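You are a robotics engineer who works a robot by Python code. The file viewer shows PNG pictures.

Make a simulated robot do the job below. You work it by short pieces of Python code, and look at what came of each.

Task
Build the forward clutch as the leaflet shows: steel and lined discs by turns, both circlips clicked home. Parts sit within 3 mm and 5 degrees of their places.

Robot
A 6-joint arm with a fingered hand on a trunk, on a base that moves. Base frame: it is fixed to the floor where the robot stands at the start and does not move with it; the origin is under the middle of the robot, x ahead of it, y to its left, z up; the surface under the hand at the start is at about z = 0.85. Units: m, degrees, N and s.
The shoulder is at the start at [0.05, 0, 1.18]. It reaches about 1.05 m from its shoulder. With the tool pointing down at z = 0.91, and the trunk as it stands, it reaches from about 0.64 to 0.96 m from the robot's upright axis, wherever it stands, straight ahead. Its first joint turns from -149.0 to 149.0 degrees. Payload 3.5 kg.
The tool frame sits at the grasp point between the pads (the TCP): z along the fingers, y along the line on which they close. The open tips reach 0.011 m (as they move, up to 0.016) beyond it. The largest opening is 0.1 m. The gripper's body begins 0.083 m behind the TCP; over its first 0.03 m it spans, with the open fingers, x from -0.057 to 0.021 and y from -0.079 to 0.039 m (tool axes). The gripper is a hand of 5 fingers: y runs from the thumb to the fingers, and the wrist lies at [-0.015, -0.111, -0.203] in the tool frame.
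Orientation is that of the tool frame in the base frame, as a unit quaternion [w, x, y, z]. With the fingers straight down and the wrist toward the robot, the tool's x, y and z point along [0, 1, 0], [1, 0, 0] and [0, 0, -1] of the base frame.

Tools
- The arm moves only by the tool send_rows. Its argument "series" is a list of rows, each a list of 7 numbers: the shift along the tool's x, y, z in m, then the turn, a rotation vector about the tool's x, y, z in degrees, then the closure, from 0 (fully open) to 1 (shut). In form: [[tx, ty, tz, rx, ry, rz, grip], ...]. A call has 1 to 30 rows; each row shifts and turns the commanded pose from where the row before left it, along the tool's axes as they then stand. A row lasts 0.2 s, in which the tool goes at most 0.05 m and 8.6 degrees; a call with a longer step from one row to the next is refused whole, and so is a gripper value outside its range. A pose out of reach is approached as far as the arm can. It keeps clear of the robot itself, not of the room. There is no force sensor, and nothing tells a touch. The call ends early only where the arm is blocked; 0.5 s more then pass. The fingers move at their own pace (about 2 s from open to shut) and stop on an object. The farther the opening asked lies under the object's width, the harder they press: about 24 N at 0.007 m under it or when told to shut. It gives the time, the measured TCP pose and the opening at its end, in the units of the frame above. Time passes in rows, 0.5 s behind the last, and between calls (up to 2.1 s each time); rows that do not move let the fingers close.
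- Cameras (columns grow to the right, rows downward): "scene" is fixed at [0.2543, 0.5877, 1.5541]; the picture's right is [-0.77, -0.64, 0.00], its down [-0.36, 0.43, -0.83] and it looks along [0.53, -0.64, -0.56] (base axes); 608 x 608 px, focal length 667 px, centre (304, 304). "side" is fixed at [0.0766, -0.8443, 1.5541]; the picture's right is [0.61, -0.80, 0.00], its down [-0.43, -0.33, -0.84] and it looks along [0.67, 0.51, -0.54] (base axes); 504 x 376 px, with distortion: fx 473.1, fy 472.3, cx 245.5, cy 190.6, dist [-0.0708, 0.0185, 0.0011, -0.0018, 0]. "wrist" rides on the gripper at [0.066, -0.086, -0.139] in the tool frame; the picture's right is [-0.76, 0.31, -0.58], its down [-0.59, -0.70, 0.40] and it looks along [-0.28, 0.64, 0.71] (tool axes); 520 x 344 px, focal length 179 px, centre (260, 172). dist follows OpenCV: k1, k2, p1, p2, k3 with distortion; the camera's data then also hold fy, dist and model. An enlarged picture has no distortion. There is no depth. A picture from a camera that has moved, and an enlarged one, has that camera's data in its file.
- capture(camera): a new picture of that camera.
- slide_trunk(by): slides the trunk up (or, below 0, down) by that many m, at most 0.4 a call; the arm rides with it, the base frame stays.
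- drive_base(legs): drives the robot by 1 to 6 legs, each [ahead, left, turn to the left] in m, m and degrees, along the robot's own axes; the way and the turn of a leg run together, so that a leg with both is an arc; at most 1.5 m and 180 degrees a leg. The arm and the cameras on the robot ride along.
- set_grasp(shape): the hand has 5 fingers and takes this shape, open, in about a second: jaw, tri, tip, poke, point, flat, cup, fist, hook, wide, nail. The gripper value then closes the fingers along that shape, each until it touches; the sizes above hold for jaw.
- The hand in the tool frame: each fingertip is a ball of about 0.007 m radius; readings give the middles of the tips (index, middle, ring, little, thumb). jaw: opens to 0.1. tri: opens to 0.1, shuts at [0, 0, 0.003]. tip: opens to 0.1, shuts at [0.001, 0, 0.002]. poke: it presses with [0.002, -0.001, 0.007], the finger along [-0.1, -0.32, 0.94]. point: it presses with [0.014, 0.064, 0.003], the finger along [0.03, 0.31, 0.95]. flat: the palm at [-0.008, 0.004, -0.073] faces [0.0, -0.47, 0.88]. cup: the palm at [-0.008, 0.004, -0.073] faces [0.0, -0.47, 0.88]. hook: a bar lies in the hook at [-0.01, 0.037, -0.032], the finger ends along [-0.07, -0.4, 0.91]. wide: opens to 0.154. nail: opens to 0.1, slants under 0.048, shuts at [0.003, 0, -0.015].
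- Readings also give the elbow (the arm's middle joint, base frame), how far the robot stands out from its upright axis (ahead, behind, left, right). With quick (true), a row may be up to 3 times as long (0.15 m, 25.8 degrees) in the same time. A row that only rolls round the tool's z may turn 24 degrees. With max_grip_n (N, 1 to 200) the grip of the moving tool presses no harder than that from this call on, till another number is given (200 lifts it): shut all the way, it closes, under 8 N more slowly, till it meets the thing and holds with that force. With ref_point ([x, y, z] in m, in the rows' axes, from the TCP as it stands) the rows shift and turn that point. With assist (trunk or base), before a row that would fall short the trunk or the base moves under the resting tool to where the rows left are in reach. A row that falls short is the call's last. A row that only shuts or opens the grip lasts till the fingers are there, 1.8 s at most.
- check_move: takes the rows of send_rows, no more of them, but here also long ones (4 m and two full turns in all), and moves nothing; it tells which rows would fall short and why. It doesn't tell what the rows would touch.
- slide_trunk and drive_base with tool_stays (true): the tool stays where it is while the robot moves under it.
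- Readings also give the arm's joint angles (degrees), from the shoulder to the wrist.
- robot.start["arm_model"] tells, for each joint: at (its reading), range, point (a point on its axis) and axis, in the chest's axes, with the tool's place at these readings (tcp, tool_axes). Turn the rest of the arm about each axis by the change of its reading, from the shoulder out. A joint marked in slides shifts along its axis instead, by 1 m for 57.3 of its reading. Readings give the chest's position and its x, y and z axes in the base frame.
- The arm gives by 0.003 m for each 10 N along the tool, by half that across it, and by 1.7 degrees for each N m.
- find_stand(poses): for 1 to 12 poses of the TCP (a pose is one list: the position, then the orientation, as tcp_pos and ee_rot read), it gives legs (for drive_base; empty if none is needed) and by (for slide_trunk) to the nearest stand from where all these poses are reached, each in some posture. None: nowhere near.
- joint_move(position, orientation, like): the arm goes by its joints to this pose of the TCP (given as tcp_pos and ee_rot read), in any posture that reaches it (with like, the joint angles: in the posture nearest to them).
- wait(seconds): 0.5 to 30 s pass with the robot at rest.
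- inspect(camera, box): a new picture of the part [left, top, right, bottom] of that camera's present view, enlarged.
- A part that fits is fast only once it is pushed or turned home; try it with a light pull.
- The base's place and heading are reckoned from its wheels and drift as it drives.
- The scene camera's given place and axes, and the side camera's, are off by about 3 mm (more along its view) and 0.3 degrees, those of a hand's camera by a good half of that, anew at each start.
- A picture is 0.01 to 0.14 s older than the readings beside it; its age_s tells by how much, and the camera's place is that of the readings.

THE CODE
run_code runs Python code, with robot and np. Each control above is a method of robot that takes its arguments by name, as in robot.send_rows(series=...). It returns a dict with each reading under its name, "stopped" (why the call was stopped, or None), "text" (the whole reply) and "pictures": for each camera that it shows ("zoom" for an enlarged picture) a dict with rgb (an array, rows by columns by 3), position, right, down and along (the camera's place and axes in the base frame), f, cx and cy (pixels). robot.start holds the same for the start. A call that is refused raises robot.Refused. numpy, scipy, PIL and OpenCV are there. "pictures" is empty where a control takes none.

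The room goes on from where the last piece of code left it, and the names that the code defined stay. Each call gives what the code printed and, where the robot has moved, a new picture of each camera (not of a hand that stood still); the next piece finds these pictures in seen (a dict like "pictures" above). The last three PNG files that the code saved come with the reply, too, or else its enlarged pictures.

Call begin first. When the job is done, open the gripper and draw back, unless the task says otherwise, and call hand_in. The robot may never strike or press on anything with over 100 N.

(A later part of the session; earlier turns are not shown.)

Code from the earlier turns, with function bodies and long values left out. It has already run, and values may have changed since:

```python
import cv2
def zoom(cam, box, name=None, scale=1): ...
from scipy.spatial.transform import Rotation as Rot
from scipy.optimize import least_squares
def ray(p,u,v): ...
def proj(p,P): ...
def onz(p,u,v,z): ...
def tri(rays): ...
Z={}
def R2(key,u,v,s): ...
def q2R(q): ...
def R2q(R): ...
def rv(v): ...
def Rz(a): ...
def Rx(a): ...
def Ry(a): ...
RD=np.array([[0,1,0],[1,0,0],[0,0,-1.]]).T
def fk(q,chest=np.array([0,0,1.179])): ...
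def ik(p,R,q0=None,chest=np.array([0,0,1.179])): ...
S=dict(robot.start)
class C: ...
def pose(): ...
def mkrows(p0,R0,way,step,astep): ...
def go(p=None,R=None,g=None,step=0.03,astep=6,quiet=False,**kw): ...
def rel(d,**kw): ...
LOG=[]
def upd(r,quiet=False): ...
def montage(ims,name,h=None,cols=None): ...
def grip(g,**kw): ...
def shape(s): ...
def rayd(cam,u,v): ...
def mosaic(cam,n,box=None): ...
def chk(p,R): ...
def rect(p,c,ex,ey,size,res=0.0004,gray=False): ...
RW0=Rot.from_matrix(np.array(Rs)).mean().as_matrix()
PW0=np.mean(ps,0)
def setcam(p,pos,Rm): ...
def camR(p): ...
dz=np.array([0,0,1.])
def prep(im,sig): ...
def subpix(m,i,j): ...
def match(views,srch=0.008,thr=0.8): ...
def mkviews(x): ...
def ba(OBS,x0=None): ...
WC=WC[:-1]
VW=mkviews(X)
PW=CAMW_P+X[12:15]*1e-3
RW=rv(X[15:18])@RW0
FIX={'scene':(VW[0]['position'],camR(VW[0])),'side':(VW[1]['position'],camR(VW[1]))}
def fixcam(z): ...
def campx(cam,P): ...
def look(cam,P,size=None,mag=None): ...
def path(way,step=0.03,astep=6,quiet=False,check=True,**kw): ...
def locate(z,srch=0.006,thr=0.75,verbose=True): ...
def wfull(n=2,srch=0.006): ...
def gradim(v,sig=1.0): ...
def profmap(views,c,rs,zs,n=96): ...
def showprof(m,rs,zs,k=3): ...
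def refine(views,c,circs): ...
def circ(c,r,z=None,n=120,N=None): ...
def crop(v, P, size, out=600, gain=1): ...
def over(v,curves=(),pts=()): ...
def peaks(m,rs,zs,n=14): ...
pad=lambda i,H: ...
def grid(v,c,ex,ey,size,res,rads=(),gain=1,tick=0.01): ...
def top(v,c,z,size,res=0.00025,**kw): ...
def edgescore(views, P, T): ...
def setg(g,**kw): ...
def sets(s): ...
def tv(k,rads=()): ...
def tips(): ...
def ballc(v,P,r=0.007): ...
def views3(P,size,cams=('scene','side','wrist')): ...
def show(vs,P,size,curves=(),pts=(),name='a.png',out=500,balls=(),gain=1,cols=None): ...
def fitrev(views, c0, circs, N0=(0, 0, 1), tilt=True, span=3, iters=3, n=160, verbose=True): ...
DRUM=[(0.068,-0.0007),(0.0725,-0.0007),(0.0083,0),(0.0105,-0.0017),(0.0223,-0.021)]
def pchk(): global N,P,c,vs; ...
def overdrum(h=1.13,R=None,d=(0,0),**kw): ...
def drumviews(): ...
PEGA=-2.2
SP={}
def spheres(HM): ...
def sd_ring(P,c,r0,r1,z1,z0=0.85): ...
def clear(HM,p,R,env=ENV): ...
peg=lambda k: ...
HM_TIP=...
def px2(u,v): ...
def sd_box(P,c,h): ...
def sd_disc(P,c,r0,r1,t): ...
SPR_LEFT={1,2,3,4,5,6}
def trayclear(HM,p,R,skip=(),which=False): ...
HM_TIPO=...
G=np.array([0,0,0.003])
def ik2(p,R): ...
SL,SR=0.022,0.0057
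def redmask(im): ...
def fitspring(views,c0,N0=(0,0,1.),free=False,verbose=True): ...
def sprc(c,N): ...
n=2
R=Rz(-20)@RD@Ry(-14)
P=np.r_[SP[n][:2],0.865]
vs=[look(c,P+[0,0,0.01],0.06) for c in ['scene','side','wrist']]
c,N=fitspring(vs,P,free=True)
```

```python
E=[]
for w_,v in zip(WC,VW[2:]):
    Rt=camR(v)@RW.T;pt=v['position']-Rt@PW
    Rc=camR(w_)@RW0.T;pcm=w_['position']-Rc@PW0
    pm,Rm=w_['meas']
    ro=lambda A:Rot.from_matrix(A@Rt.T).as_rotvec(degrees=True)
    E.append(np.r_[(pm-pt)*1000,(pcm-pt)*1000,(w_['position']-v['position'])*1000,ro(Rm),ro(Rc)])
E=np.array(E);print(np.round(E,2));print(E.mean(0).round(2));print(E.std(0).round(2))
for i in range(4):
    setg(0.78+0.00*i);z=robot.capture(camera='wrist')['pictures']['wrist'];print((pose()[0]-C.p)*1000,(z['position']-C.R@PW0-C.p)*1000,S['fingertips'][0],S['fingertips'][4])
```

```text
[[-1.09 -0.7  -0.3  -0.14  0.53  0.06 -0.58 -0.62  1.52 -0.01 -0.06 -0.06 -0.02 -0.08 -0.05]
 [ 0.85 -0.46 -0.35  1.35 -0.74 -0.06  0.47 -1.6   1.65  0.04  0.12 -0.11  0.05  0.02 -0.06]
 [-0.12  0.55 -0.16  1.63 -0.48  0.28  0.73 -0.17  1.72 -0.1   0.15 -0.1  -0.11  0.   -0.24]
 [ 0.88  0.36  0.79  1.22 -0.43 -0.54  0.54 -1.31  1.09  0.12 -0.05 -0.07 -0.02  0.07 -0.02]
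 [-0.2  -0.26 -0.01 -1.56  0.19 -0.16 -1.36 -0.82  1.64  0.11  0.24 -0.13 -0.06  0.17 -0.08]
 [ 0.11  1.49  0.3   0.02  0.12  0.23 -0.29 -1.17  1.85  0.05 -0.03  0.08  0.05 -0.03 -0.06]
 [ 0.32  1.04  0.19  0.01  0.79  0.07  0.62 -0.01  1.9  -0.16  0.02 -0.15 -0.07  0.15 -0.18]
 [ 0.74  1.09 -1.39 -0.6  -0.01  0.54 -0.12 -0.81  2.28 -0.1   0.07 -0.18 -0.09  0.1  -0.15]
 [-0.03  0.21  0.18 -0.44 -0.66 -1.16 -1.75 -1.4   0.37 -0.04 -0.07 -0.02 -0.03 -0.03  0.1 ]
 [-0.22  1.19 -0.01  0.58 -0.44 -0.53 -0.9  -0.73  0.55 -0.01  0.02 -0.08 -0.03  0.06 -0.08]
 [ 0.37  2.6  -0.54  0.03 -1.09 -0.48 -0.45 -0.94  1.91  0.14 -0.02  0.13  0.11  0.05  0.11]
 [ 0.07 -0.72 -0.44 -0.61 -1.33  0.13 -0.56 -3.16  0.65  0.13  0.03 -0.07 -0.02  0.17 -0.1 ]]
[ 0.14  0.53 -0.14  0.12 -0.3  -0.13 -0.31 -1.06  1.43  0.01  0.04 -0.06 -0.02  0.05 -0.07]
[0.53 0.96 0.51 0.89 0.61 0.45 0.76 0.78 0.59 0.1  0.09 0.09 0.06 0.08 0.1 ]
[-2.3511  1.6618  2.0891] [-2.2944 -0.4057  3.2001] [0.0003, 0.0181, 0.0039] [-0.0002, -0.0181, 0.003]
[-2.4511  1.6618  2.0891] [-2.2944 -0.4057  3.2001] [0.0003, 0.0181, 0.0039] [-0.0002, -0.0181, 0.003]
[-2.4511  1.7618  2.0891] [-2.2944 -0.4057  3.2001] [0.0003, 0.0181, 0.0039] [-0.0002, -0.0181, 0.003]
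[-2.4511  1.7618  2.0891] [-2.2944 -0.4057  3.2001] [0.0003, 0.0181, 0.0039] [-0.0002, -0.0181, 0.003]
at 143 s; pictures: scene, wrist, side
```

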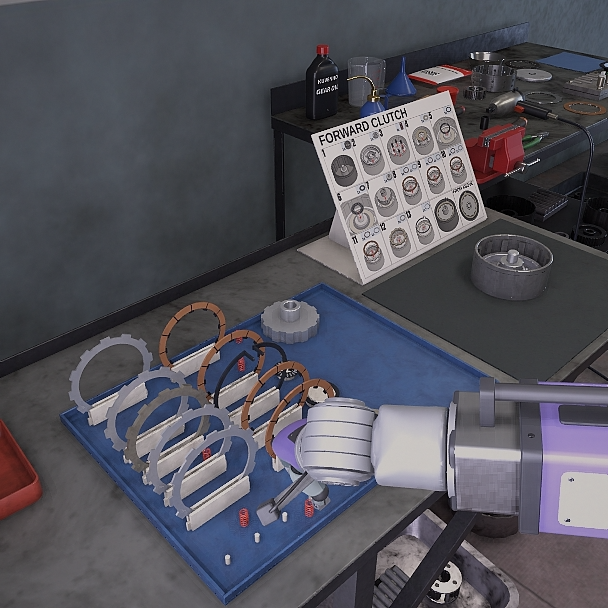

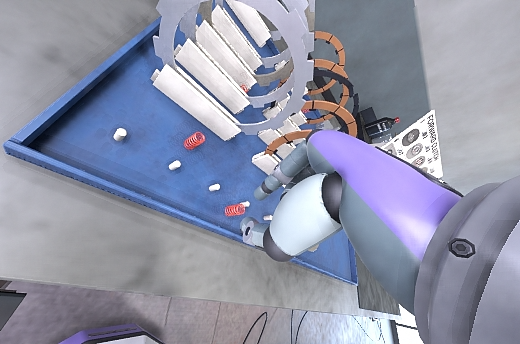

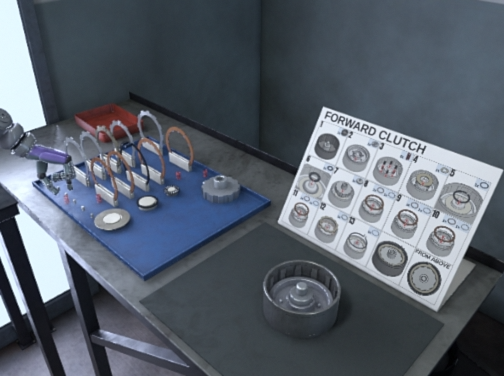

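```python
def resync(since,apply=True):
    L=[];
    for l in LOG:
        if l[0]>=since and (not L or np.linalg.norm(l[1]-L[-1][1])>0.004): L.append(l)
    Pc=np.array([l[1] for l in L]);Pm=np.array([l[3] for l in L]);Er=np.array([Rot.from_matrix(l[4]@l[2].T).as_rotvec(degrees=True) for l in L])
    def f(x): return np.r_[(((Pc-C.p)@rv(x[3:]).T+C.p+x[:3]*1e-3-Pm)*1000/0.8).ravel(),((Er-x[3:])/0.15).ravel()]
    s=least_squares(f,np.zeros(6),loss='soft_l1');x=s.x
    print('resync n',len(L),np.round(x,2),'rms mm',np.round(np.sqrt(np.mean(s.fun[:3*len(L)]**2))*0.8,2))
    if apply: shiftC(x[:3]*1e-3,rv(x[3:]),since)
def shiftC(d,Re=np.eye(3),since=0):
    p0=C.p.copy()
    for i,l in enumerate(LOG):
        if l[0]>=since: LOG[i]=(l[0],Re@(l[1]-p0)+p0+d,Re@l[2])+l[3:]
    C.p=p0+d;C.R=Re@C.R
TSYNC=62
resync(TSYNC)
SL,SR=0.0212,0.0053
def estpose(z=None):
    z=z or robot.capture(camera='wrist')['pictures']['wrist']
    Rc=camR(z)@RW0.T;pm,Rm=pose()
    R=Rot.from_matrix([Rc,Rm,C.R]).mean([1.5,1,0.7]).as_matrix()
    p=(pm+(z['position']-R@PW0)+C.p)/3
    return p,R
def fixcam(z):
    if z['cam']=='wrist':
        p,R=estpose(z);z=setcam(z,p+R@PW,R@RW);z['tool']=(p,R);return z
    return setcam(z,*FIX[z['cam']])
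for n in [1,2,3]:
    print(n);c,N=fitspring([Z['s_scene'],Z['r_side'],VW[9]],np.r_[SP[n][:2],0.865],free=True)
```

```text
resync n 22 [-1.69  0.77  1.02  0.11  0.11  0.12] rms mm 0.68
1
spring n 2 top [0.6567 0.2153 0.8763] bot [0.6566 0.2156 0.8561] tilt 0.9 cost 5.5 (np.float64(0.020272314048508846), np.float64(0.005259153192403433))
2
spring n 3 top [0.6037 0.1519 0.8757] bot [0.6033 0.1522 0.8564] tilt 1.3 cost 83.7 (np.float64(0.019285358342537084), np.float64(0.005485980562816124))
3
spring n 3 top [0.6596 0.0874 0.8764] bot [0.6595 0.0878 0.8564] tilt 1.2 cost 81.8 (np.float64(0.01998624689642607), np.float64(0.005309045426779662))
at 143 s; pictures: none, as the robot has not moved
```

```python
SL=0.0203
for n in [1,2,3]:
    c,N=fitspring([Z['s_scene'],Z['r_side']],np.r_[SP[n][:2],0.866]);SP[n]=np.r_[c[:2],0.8763]
for n in [4,5]:
    c,N=fitspring([Z['t_side'],VW[6],VW[8]],np.r_[SP[n][:2],0.866]);SP[n]=np.r_[c[:2],0.8763]
def wspring(c0):
    # offset of an upright spring from its expected place, as the wrist camera sees it (height held)
    v=look('wrist',c0,0.04);c=crop(v,c0,0.04,267);m=redmask(c['rgb'])
    mm=cv2.dilate(m.astype(np.uint8),np.ones((13,13),np.uint8));n,lab,st,ce=cv2.connectedComponentsWithStats(mm)
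    k=1+np.argmax(st[1:,4]);yy,xx=np.nonzero(m&(lab==k))
    th=np.arange(32)*2*np.pi/32;dirs=np.stack([np.cos(th),np.sin(th)],1);h=np.percentile(np.stack([xx,yy],1)@dirs.T+0.5*dirs.sum(1),99.8,axis=0)
    def f(x):
        e=((proj(c,np.vstack(sprc(c0+[x[0]*1e-3,x[1]*1e-3,0],dz)))@dirs.T).max(0)-h)*0.15/0.25
        return np.where(e>0,np.sqrt(np.log1p(e*e)),np.sign(e)*np.sqrt(4*np.log1p(e*e/4)))
    s=min((least_squares(f,x0) for x0 in [(0,0),(1,1),(-1,1),(1,-1),(-1,-1)]),key=lambda s:s.cost)
    return v,c0+np.r_[s.x*1e-3,0],s.cost
def around(n,R,zt=0.8728,cams=('side',)):
    c0=np.r_[SP[n][:2],0.8661]
    tgt=np.r_[SP[n][:2],zt]
    go(tgt+[0,0,0.012]-R@G,R,step=0.01,quiet=True)
    v,c,cost=wspring(c0);p,Rt=v['tool']
    d=(c-(p+Rt@G))[:2];print('spring - pinch mm',d*1000,'dz',(p-C.p)[2]*1000,'cost',round(cost,1))
    go(C.p+np.r_[d,-0.012-(p-C.p)[2]],step=0.004,quiet=True)
    v,c,cost=wspring(c0);p,Rt=v['tool']
    print('in tool mm',Rt.T@(np.r_[c[:2],zt]-p)*1000,'cost',round(cost,1),S['fingertips'][0],S['fingertips'][4])
    vs=[look(k,c0,0.06) for k in cams]+[v]
    show(vs,c0+[0,0,0.006],0.06,sprc(c0,dz),balls=(p+np.array(S['fingertips'])@Rt.T)[[0,4]],out=400)
around(2,R=Rz(-20)@RD@Ry(-14))
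```

```text
spring n 1 top [0.6574 0.2148 0.8752] bot [0.6574 0.2151 0.8549] tilt 0.7 cost 2.0 
spring n 2 top [0.6042 0.1516 0.8755] bot [0.604  0.1517 0.8552] tilt 0.6 cost 72.4 
spring n 2 top [0.6593 0.088  0.877 ] bot [0.6591 0.0881 0.8567] tilt 0.6 cost 71.5 
spring n 3 top [0.8703 0.0009 0.8766] bot [0.8704 0.001  0.8563] tilt 0.4 cost 55.5 
spring n 3 top [ 0.926  -0.0506  0.8772] bot [ 0.926  -0.0506  0.8569] tilt 0.2 cost 45.6 
spring - pinch mm [0.1305 0.2522] dz 0.1365474013472756 cost 3.0
in tool mm [ 0.4859 -0.857   2.3037] cost 2.6 [0.0003, 0.0181, 0.0039] [-0.0006, -0.0192, 0.0031]
at 145 s; pictures: scene, wrist, side, a.png
```

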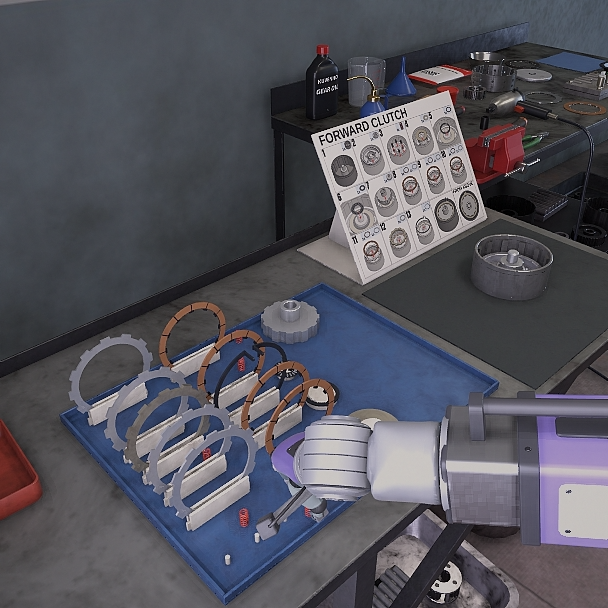

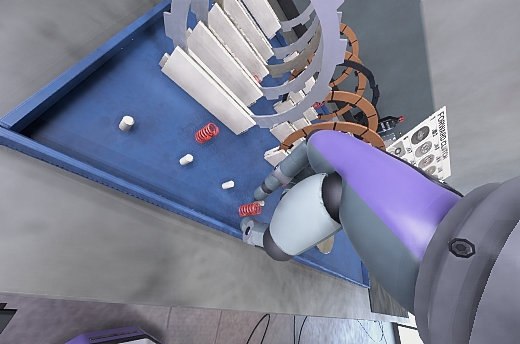

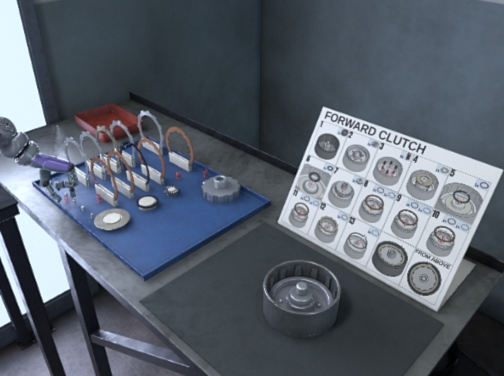

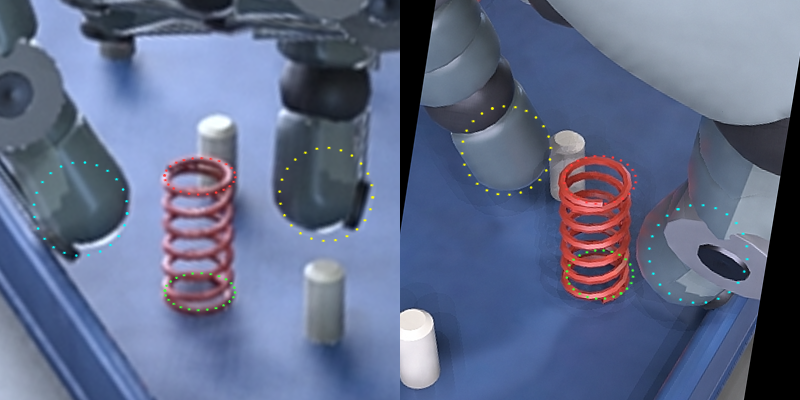

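```python
def redmask(im):
    f=cv2.GaussianBlur(im.astype(np.float32),(0,0),0.7)+4
    m1=(f[...,0]>1.45*f[...,1])&(f[...,0]>1.25*f[...,2])&(f[...,0]>45)&(f[...,2]>0.72*f[...,1])
    m2=(f[...,0]>1.2*f[...,1])&(f[...,0]>0.98*f[...,2])&(f[...,0]>45)&(f[...,2]>0.9*f[...,1])
    return m1|m2
t=setg(1.0,max_grip_n=6);print(S['finger_gap'],t.tolist(),S['t'])
t=setg(1.0);print(S['finger_gap'],t.tolist(),S['t'])
rel([0,0,0.02],step=0.005)
print(S['fingertips'])
c0=np.r_[SP[2][:2],0.886];vs=[look(k,c0,0.06) for k in ['scene','side','wrist']]
c,N=fitspring(vs,c0)
show(vs,c0+[0,0,0.006],0.06,sprc(c,N),out=400)
```

```text
0.0168 [[0.0014, 0.0134, 0.0031], [-0.0091, -0.0137, -0.0369], [-0.023, -0.0176, -0.0474], [-0.0317, -0.0165, -0.0564], [0.0007, -0.0091, 0.0018]] 146.8
0.0167 [[0.0014, 0.0134, 0.0031], [-0.008, -0.0162, -0.0439], [-0.0226, -0.0201, -0.054], [-0.0325, -0.0177, -0.0624], [-0.0003, -0.009, 0.002]] 147.5
t 148.8 p [0.6049 0.1512 0.8954] err mm [ 0.4 -1.4 -0.2] rot err [ 0.2  -0.11 -0.02] gap 0.0157 q [-25.6, 80.8, 0.0, 2.2, -38.0, -66.1, 52.2] 
[[0.0014, 0.0134, 0.0031], [-0.0083, -0.0167, -0.0496], [-0.0224, -0.019, -0.0546], [-0.0321, -0.0177, -0.062], [-0.0008, -0.0092, 0.0025]]
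spring n 3 top [0.6072 0.1514 0.8971] bot [0.6064 0.152  0.8768] tilt 2.9 cost 90.9
at 149 s; pictures: scene, wrist, side, a.png
```

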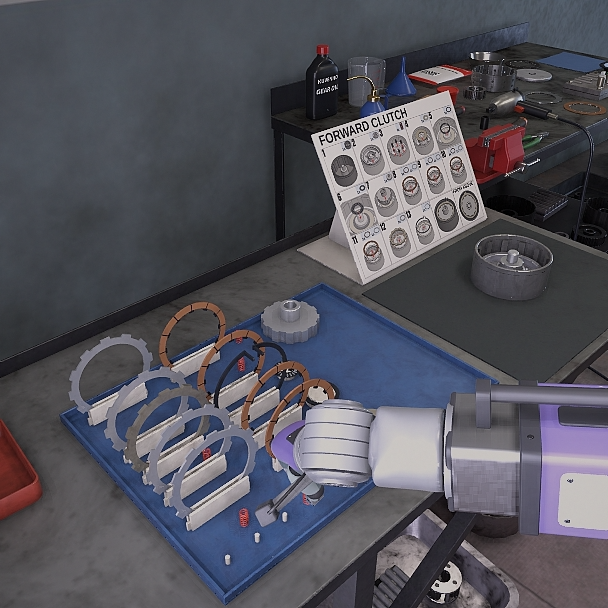

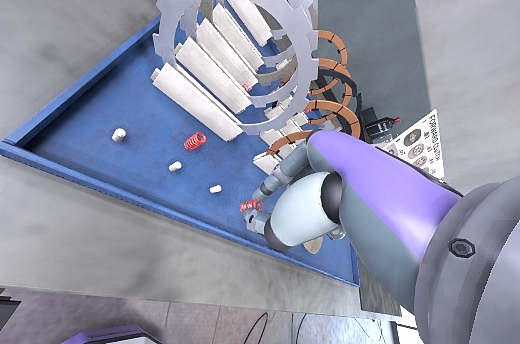

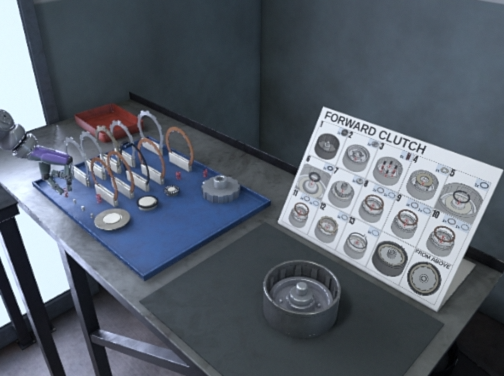

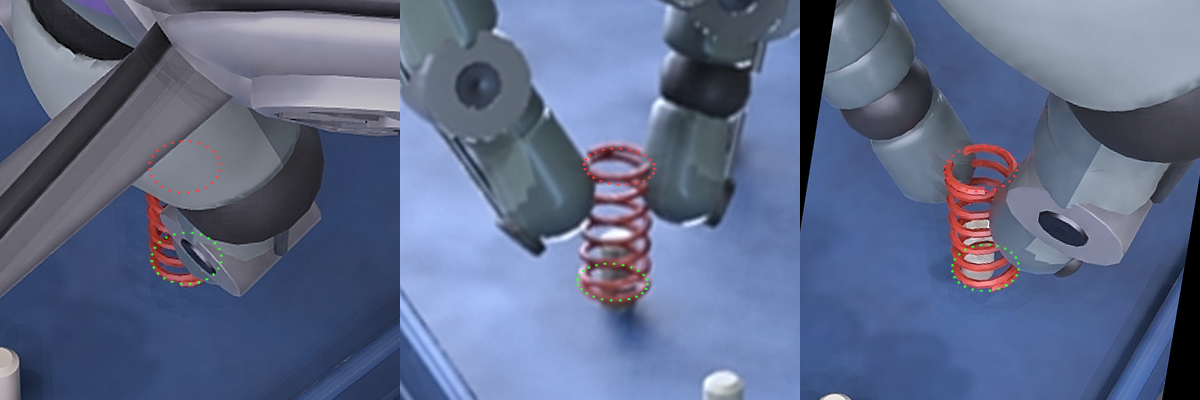

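```python
go([C.p[0],C.p[1],1.03],step=0.02,quiet=True)
k=-2;R=Rz(-34)@RD@Ry(-14)
GH=np.array([0,0.002,0.003])
go([0.62,-0.25,1.03],Rz(-25)@RD@Ry(-14),quiet=True)
go(np.r_[peg(k),0.98]-R@GH,R,quiet=True)
go(np.r_[peg(k),0.95]-R@GH,R,step=0.01)
def heldspring(cams=('scene','side','wrist'),size=0.06):
    c0=C.p+C.R@GH-[0,0,0.0067];vs=[look(k,c0,size) for k in cams]
    c,N=fitspring(vs,c0)
    show(vs,c0,size,sprc(c,N),out=400)
    return c,N,vs
c,N,vs=heldspring()
print('bot - peg mm',((c-N*SL/2)[:2]-peg(k))*1000,N)
```

```text
would fall short: row 5, 7 (row 5: joint 3 at its end (1 is at the shoulder); short by 0.02 m and 0.0 degrees; another posture of the arm reaches the last pose; with assist the robot looks for a place from which the rows are in reach)
fingertips at the last pose, as now bent (base frame): [[0.63, -0.255, 1.026], [0.606, -0.239, 1.079], [0.598, -0.25, 1.088], [0.596, -0.257, 1.097], [0.612, -0.246, 1.026]]
Traceback (most recent call last):
  File "code49", line 5, in <module>
    go([0.62,-0.25,1.03],Rz(-25)@RD@Ry(-14),quiet=True)
    ~~^^^^^^^^^^^^^^^^^^^^^^^^^^^^^^^^^^^^^^^^^^^^^^^^^
  File "code9", line 63, in go
    return path([(np.array(p,float) if p is not None else C.p, R if R is not None else C.R, C.g if g is None else g)],step,astep,quiet,**kw)
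  File "code21", line 7, in path
    if 'would fall short' in c: print(c['text']); raise RuntimeError('would fall short')
                                                  ^^^^^^^^^^^^^^^^^^^^^^^^^^^^^^^^^^^^^^
RuntimeError: would fall short
at 151 s; pictures: scene, wrist, side
```

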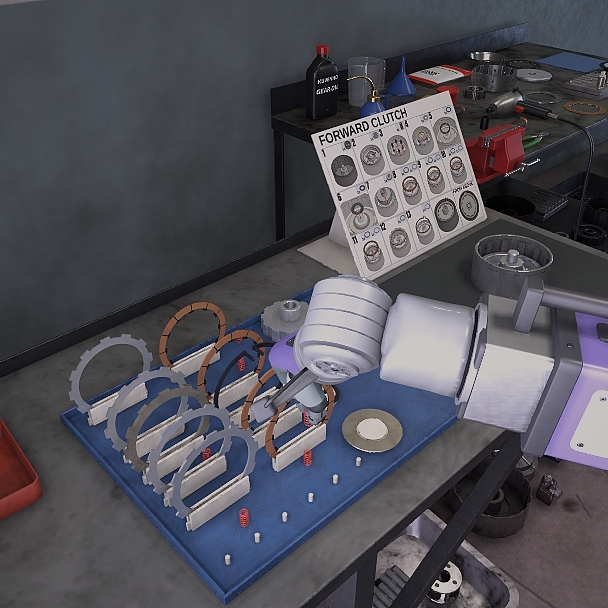

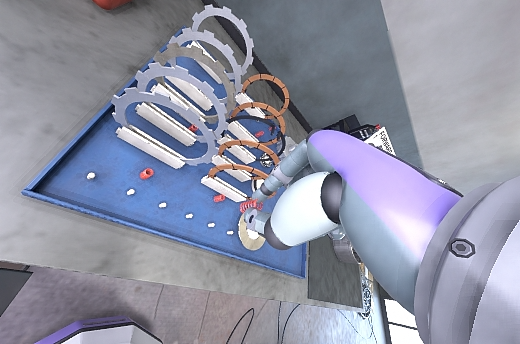

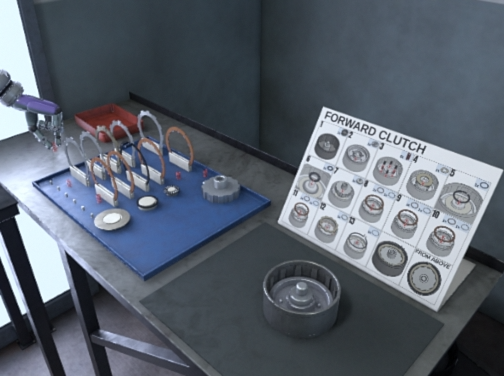

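```python
path([(np.array([0.70,0.0,1.04]),Rz(-20)@RD@Ry(-14),C.g),(np.array([0.70,-0.3,1.02]),Rz(-28)@RD@Ry(-14),C.g),(np.r_[peg(k),0.98]-R@GH,R,C.g)],quiet=True)
go(np.r_[peg(k),0.95]-R@GH,R,step=0.01)
def heldspring(cams=('scene','side','wrist'),size=0.06):
    c0=C.p+C.R@GH-[0,0,0.0067];vs=[look(k,c0,size) for k in cams]
    c,N=fitspring(vs,c0)
    show(vs,c0,size,sprc(c,N),out=400)
    return c,N,vs
c,N,vs=heldspring()
print('bot - peg mm',((c-N*SL/2)[:2]-peg(k))*1000,N)
```

```text
t 158.3 p [ 0.6365 -0.5632  0.9524] err mm [-0.8  0.3 -0.5] rot err [ 0.   -0.2   0.04] gap 0.0159 q [42.7, 87.8, 0.0, 12.4, -7.5, -49.0, -10.4] 
spring n 3 top [ 0.6398 -0.5642  0.9539] bot [ 0.639  -0.5648  0.9336] tilt 2.8 cost 72.2 
bot - peg mm [0.4445 0.4172] [0.0394 0.0283 0.9988]
at 158 s; pictures: scene, wrist, side, a.png
```

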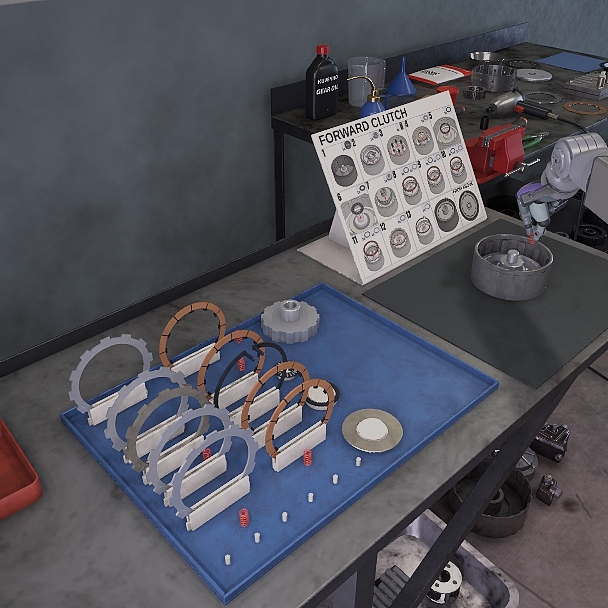

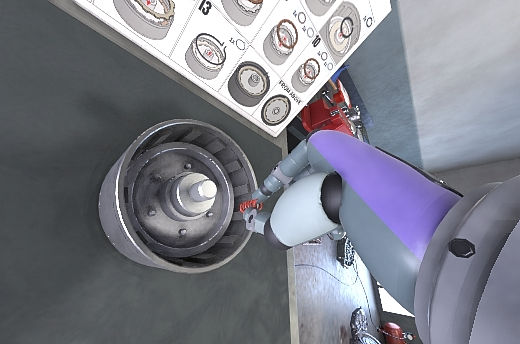

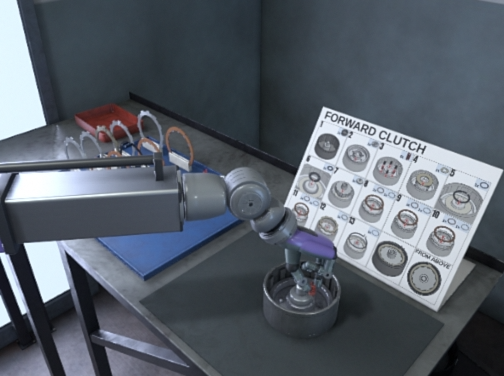

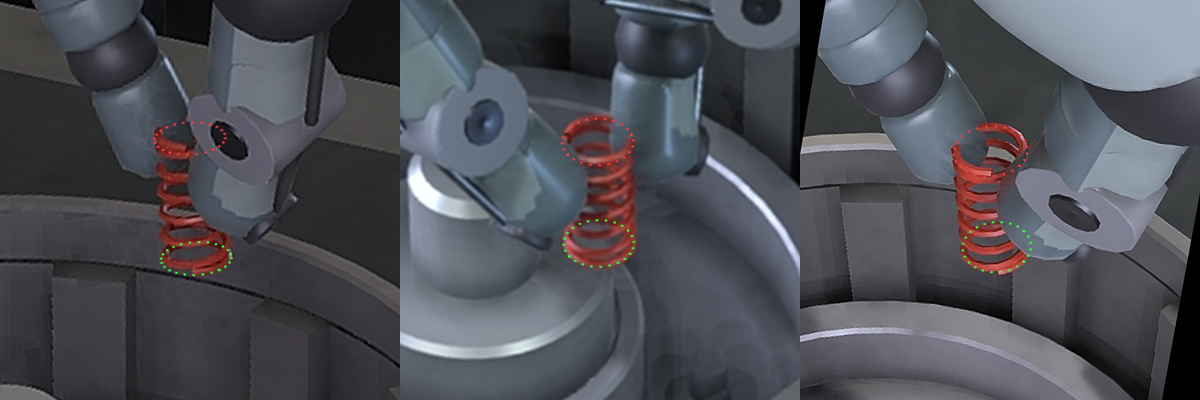

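```python
DRUM0=np.array([0.6585,-0.5333,0.9202]);DC=DRUM0[:2].copy()
DRUMP=DRUM+[(0.0625,-0.0377),(0.0538,-0.0377)]
def wdrum(circs=None):
    v=look('wrist',DRUM0-[0,0,0.02],0.2)
    c,_=fitrev([v],DRUM0,circs or DRUMP,tilt=False,span=1.2,verbose=False)
    d=DRUM0-c;p,R=v['tool'];v=setcam(v,v['position']+d,camR(v));v['tool']=(p+d,R)
    return v
def spring_in_tool():
    v=wdrum();p,R=v['tool']
    c0=p+R@GH-[0,0,0.0067];z=setcam(look('wrist',c0,0.05),v['position'],camR(v))
    vs=[look(k,c0,0.05) for k in ['scene','side']]+[z]
    c,N=fitspring(vs,c0);show(vs,c0,0.05,sprc(c,N),out=330,name='b.png')
    return R.T@(c-N*SL/2-p),R.T@N
def aim(k,sb,zb,step=0.008):
    v=wdrum();p,R=v['tool'];b=p+R@sb
    d=np.r_[peg(k),zb]-b;print('foot',b,'to go mm',d*1000,'tool-cmd',(p-C.p)*1000)
    rel(d,step=step,quiet=True)
def straighten(sb,sn):
    A=Rot.align_vectors([[0,0,1.]],[C.R@sn])[0].as_matrix();b=C.p+C.R@sb;R=A@C.R
    go(b-R@sb,R,quiet=True)
sb,sn=spring_in_tool();print(sb,sn)
straighten(sb,sn)
aim(k,sb,0.8785)
aim(k,sb,0.8770)
def pegview(k,sb):
    v=wdrum();p,R=v['tool'];b=p+R@sb;print('foot-peg mm',(b-np.r_[peg(k),0.8743])*1000)
    P=np.r_[peg(k),0.89];vs=[look('scene',P,0.1),look('side',P,0.1),v]
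    show(vs,P,0.1,[circ(peg(k),0.003,0.8743,n=16),circ(b,SR,n=24)],out=450,gain=1.4)
pegview(k,sb)
```

```text
spring n 3 top [ 0.6397 -0.5644  0.9539] bot [ 0.6389 -0.5651  0.9336] tilt 3.0 cost 66.7 
[0.0051 0.0019 0.0178] [-0.1918  0.0137 -0.9813]
foot [ 0.638  -0.5644  0.9338] to go mm [  0.4941  -0.8155 -55.2639] tool-cmd [-1.1768 -0.35   -0.6244]
foot [ 0.6394 -0.5644  0.8784] to go mm [-0.9069 -0.8588 -1.3773] tool-cmd [-0.2731  0.5165 -0.7475]
foot-peg mm [-0.1946  0.3183  2.4118]
at 161 s; pictures: scene, wrist, side, b.png, a.png
```

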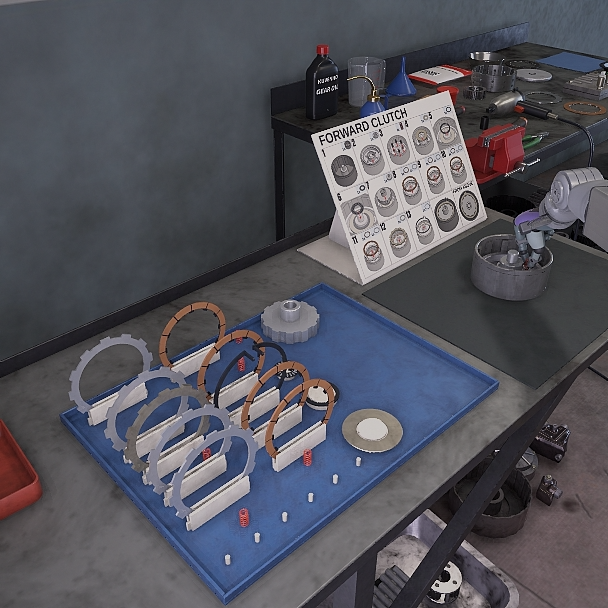

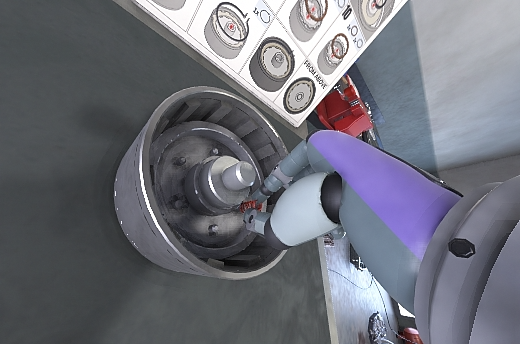

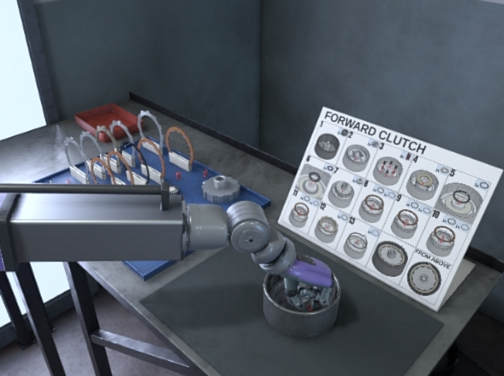

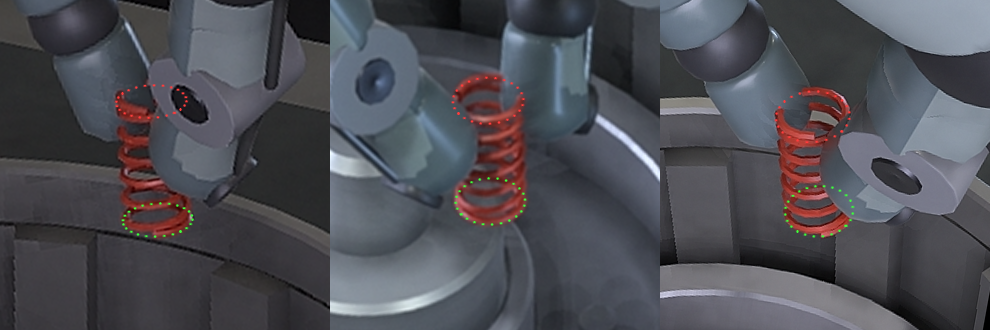

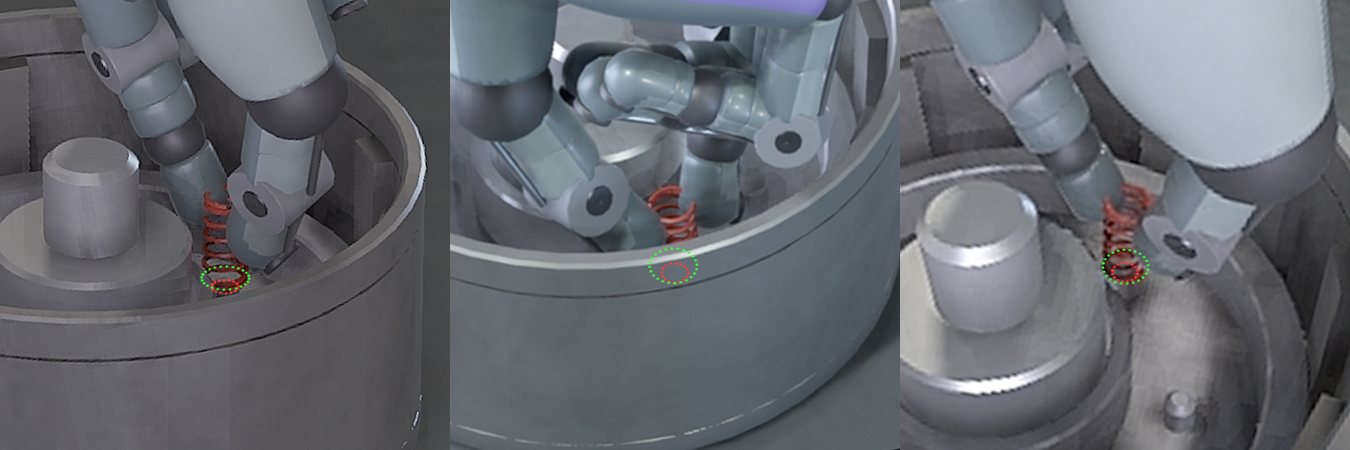

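```python
def closeview(k,size=0.045):
    v=wdrum();P=np.r_[peg(k),0.882];z=setcam(look('wrist',P,0.05),v['position'],camR(v))
    vs=[look('scene',P,0.05),look('side',P,0.05),z]
    p,R=v['tool'];c,N=fitspring(vs,p+R@sb+R@sn*SL/2)
    print('foot-peg mm',(c-N*SL/2-np.r_[peg(k),0.8743])*1000)
    show(vs,P,size,[circ(peg(k),0.003,0.8735,n=12)]+sprc(c,N),out=450,gain=1.4)
    return c,N
c,N=closeview(k)
```

```text
spring n 3 top [ 0.6376 -0.5649  0.8976] bot [ 0.6383 -0.5635  0.8773] tilt 4.2 cost 107.5 
foot-peg mm [-0.2667  1.7095  3.0497]
at 161 s; pictures: a.png
```

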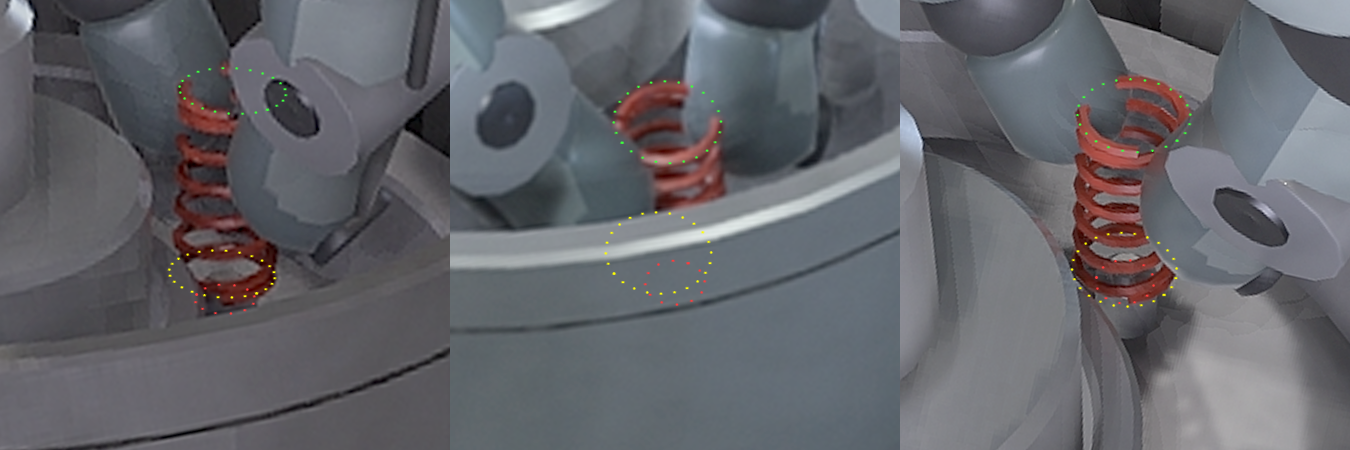

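```python
rel([0,0,-0.0075],step=0.0015)
def closeview(k,size=0.045,name='a.png'):
    v=wdrum();P=np.r_[peg(k),0.88];z=setcam(look('wrist',P,0.05),v['position'],camR(v))
    vs=[look('scene',P,0.05),look('side',P,0.05),z]
    p,R=v['tool'];c,N=p+R@sb+R@sn*SL/2,R@sn
    print('model foot-peg mm',(c-N*SL/2-np.r_[peg(k),0.8743])*1000,S['fingertips'][0],S['fingertips'][4])
    show(vs,P,size,[circ(peg(k),0.003,0.8735,n=12)]+sprc(c,N),out=400,gain=1.4,name=name)
closeview(k)
```

```text
t 162.8 p [ 0.6352 -0.5636  0.8868] err mm [-0.9  2.2 -1.9] rot err [-0.08  0.23  0.04] gap 0.0047 q [43.6, 82.6, 0.0, 12.7, -4.2, -43.6, -11.2] 
model foot-peg mm [-0.5592 -0.2527 -5.2741] [0.0009, 0.0111, 0.0028] [0.0009, -0.0094, 0.0025]
at 163 s; pictures: scene, wrist, side, a.png
```

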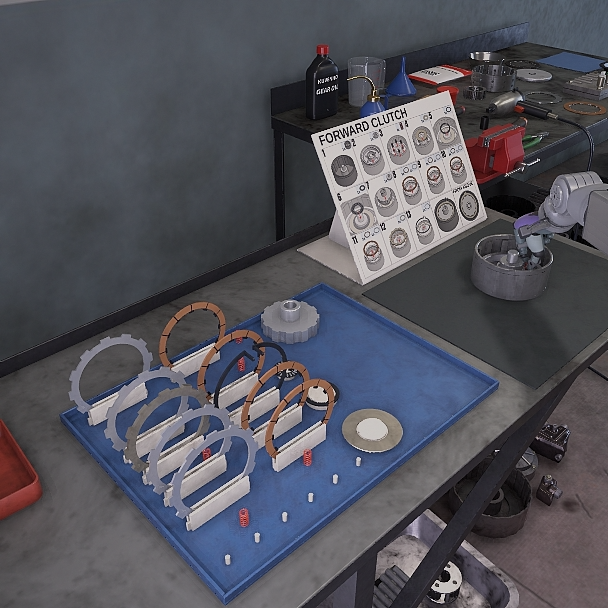

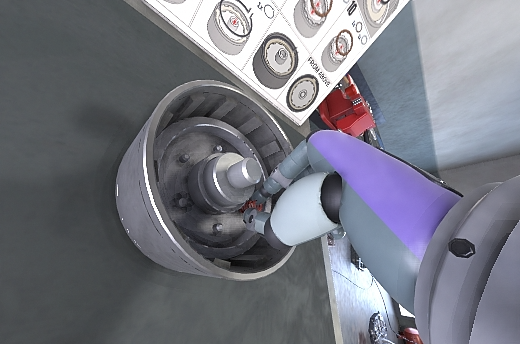

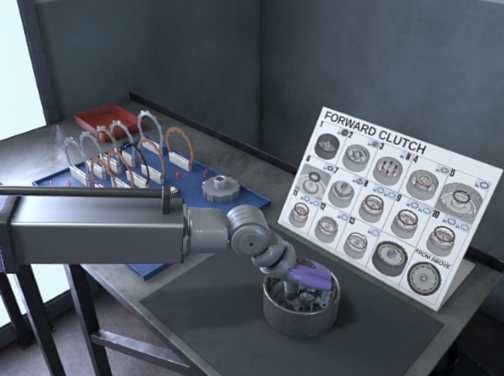

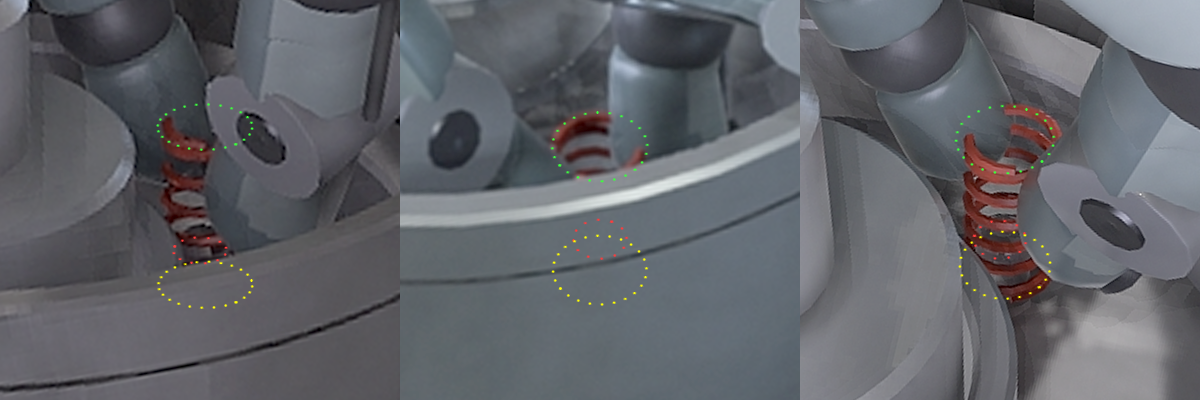

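```python
p,R=estpose();print(clear(HM_TIP,p,R))
t=setg(0.84);print(t.tolist(),S['finger_gap'])
rel([0,0,0.03],step=0.005,quiet=True)
rel([0,0,0.03],step=0.015)
v=wdrum();P=np.r_[DC,0.88]
vs=[look('scene',P,0.14),look('side',P,0.14),v]
show(vs,P,0.13,[circ(peg(j),0.003,0.8735,n=12) for j in range(6)],out=450,gain=1.4)
```

```text
1.1696716210941074
[[0.0005, 0.0167, 0.003], [-0.0075, -0.0154, -0.0479], [-0.0234, -0.0195, -0.0529], [-0.0324, -0.0177, -0.0611], [-0.0001, -0.015, 0.0032]] 0.0153
t 166.3 p [ 0.6351 -0.5646  0.9487] err mm [-1.   1.2  0. ] rot err [-0.08  0.23  0.04] gap 0.0148 q [43.6, 87.5, 0.0, 12.4, -3.9, -48.5, -11.7]
at 166 s; pictures: scene, wrist, side, a.png
```

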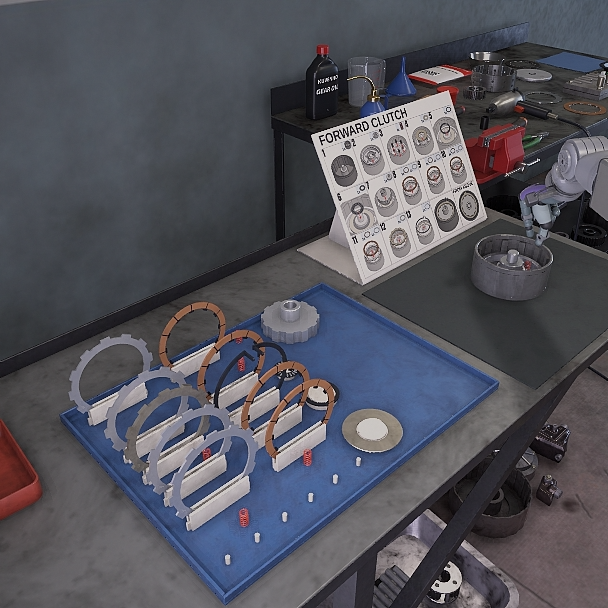

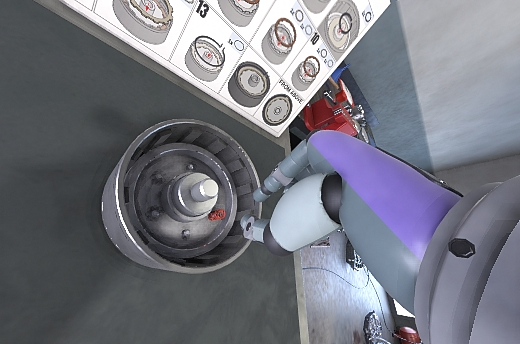

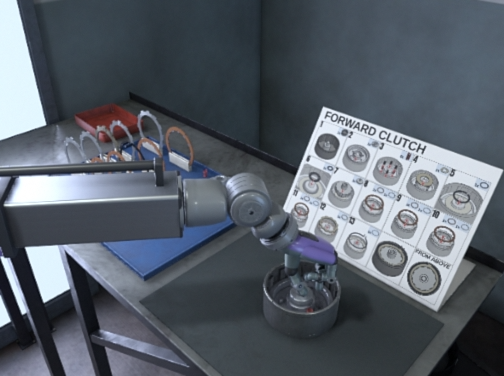

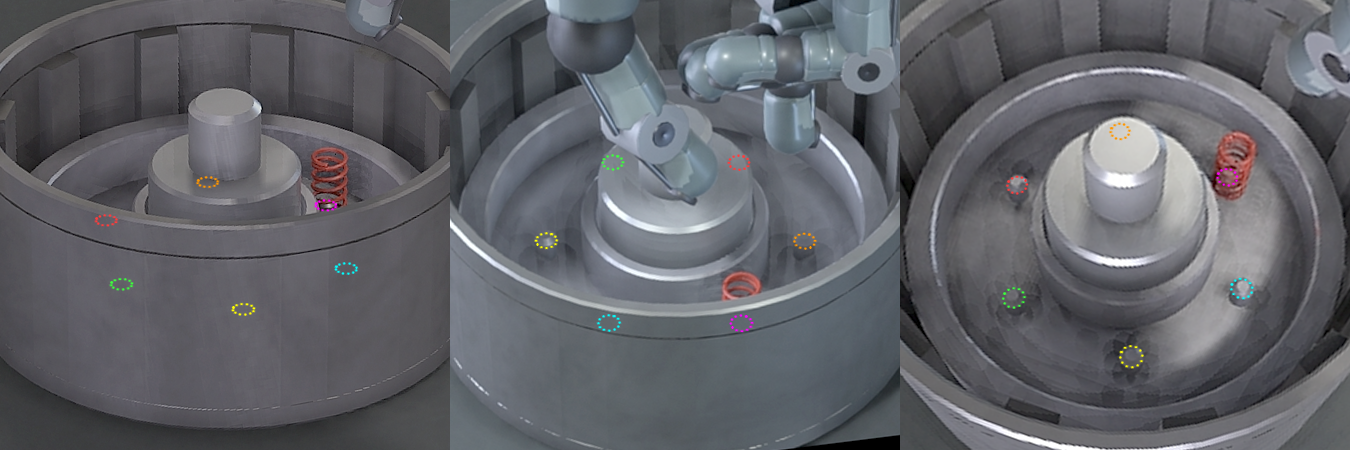

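```python
G=np.array([0.0005,0.0015,0.003]);SPR_LEFT.discard(2)
def travel(p,R,h=1.04,via=None):
    way=[]
    if C.p[2]<h-0.002: way.append((np.r_[C.p[:2],h],C.R,C.g))
    a=np.r_[C.p[:2],max(h,C.p[2])];b=np.r_[p[:2],max(h,p[2])];rot=Rot.from_matrix(C.R.T@R).as_rotvec()
    ra,rb=np.hypot(*a[:2]),np.hypot(*b[:2]);aa,ab=np.arctan2(a[1],a[0]),np.arctan2(b[1],b[0])
    n=int(max(1,np.ceil(abs(aa-ab)/0.3)))
    for i in range(1,n+1):
        t=i/n;r=ra+(rb-ra)*t
        if i<n: r=max(r,0.70)
        an=aa+(ab-aa)*t;way.append((np.array([r*np.cos(an),r*np.sin(an),a[2]+(b[2]-a[2])*t]),C.R@Rot.from_rotvec(rot*t).as_matrix(),C.g))
    path(way,step=0.035,astep=7,quiet=True)
    if p[2]<C.p[2]-1e-4: go(p,R,step=0.02,quiet=True)
def pinch(F=4):
    t=setg(1.0,max_grip_n=F);t=setg(1.0);print('pinch',t[0],t[4],S['finger_gap'])
n=5;R=Rz(-5)@RD@Ry(-6)
setg(0.78)
travel(np.r_[SP[n][:2],0.90]-R@G,R)
around(n,R)
```

```text
spring - pinch mm [-0.1987  0.5159] dz 0.6983775483132559 cost 2.7
in tool mm [1.1061 0.5283 2.3624] cost 61.5 [0.0011, 0.0177, 0.0028] [0.0007, -0.0194, 0.003]
at 176 s; pictures: scene, wrist, side, a.png
```

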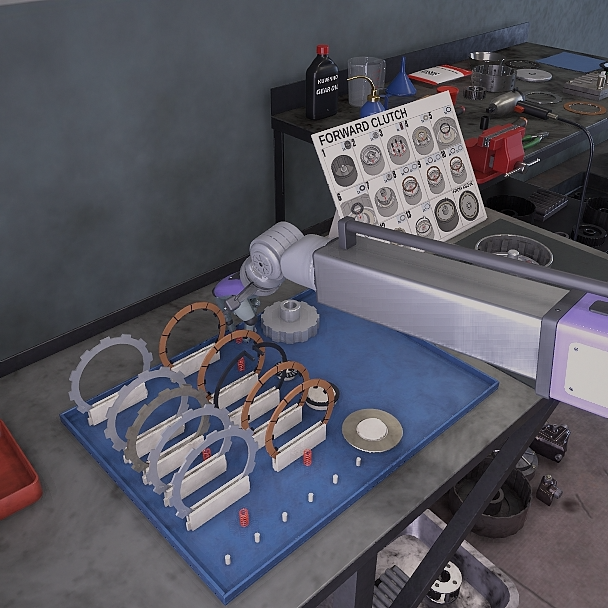

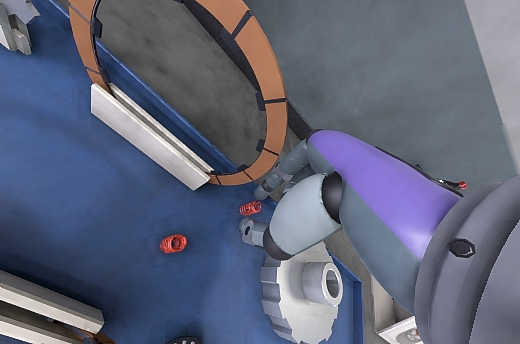

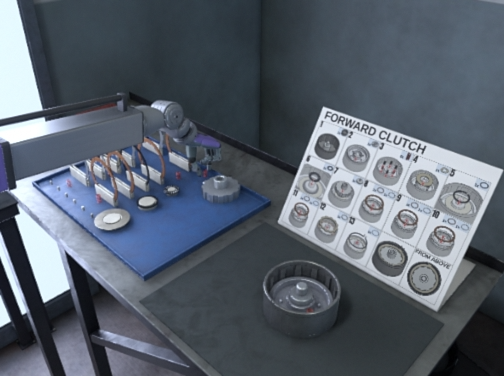

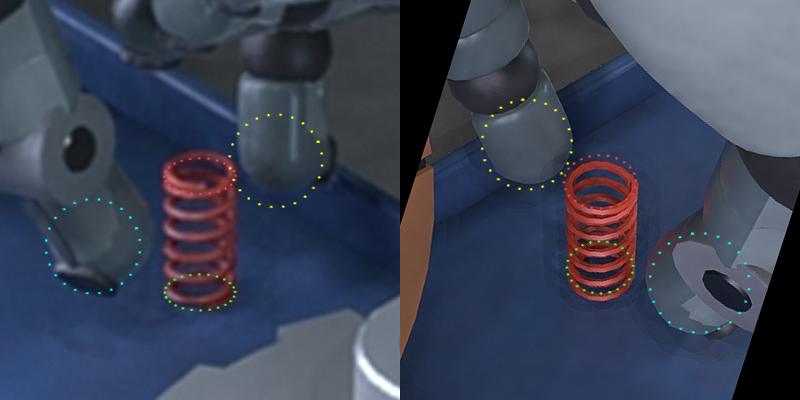

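```python
def redmask(im):
    f=cv2.GaussianBlur(im.astype(np.float32),(0,0),0.7)+4
    ratio=f[...,0]/f[...,1]
    ok=(f[...,0]>0.98*f[...,2])&(f[...,0]>45)&(f[...,2]>0.76*f[...,1])
    if ok.sum()<100: return ok&False
    hi=np.percentile(ratio[ok&(ratio>1.2)],80) if (ok&(ratio>1.2)).sum()>50 else 9
    m=ok&(ratio>max(1.2,1+0.5*(hi-1)))
    n,lab,st,_=cv2.connectedComponentsWithStats(m.astype(np.uint8))
    return m&(st[lab,4]>25)
c0=np.r_[SP[5][:2],0.8661]
v,c,cost=wspring(c0);p,Rt=v['tool']
print('in tool mm',Rt.T@(np.r_[c[:2],0.8728]-p)*1000,'cost',round(cost,1),(p-C.p)*1000,(c-c0)*1000)
zs_=look('side',c0,0.06)
montage([np.repeat(redmask(crop(x,c0,0.04,267)['rgb'])[...,None],3,2).astype(np.uint8)*255 for x in [zs_,v]],'a.png')
fitspring([zs_,look('scene',c0,0.06),Z['t_side'],VW[6]],c0)
```

```text
in tool mm [1.0616 0.7429 2.367 ] cost 7.3 [ 0.0456 -0.3936  0.1262] [-0.8498  0.8117  0.    ]
spring n 4 top [ 0.926  -0.0507  0.8767] bot [ 0.9265 -0.0505  0.8564] tilt 1.6 cost 96.3
at 176 s; pictures: a.png
```

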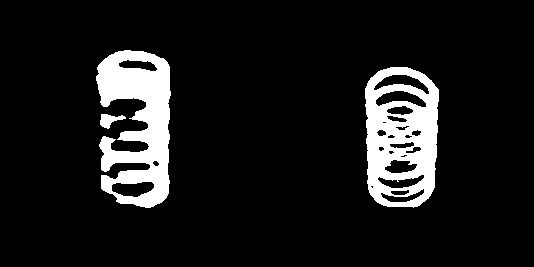

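```python
pinch(4)
rel([0,0,0.03],step=0.006,quiet=True)
SPR_LEFT.discard(5)
k=1;R=Rz(PEGA+60*k-82)@RD@Ry(-6)
travel(np.r_[peg(k),0.95]-R@GH,R)
print(S['fingertips'])
sb,sn=spring_in_tool();print(sb,sn,C.R@sn)
```

```text
pinch [0.0009 0.0128 0.0023] [ 0.0011 -0.0078  0.0042] 0.0049
[[0.0005, 0.0143, 0.0033], [-0.0093, -0.0142, -0.0432], [-0.0231, -0.0195, -0.0512], [-0.0322, -0.018, -0.0584], [0.0001, -0.0064, 0.0032]]
spring n 3 top [ 0.6795 -0.5024  0.9529] bot [ 0.6799 -0.5029  0.9327] tilt 1.8 cost 40.6 
[0.0022 0.0041 0.02  ] [-0.0874 -0.0263 -0.9958] [-0.0169  0.0264  0.9995]
at 186 s; pictures: scene, wrist, side, b.png
```

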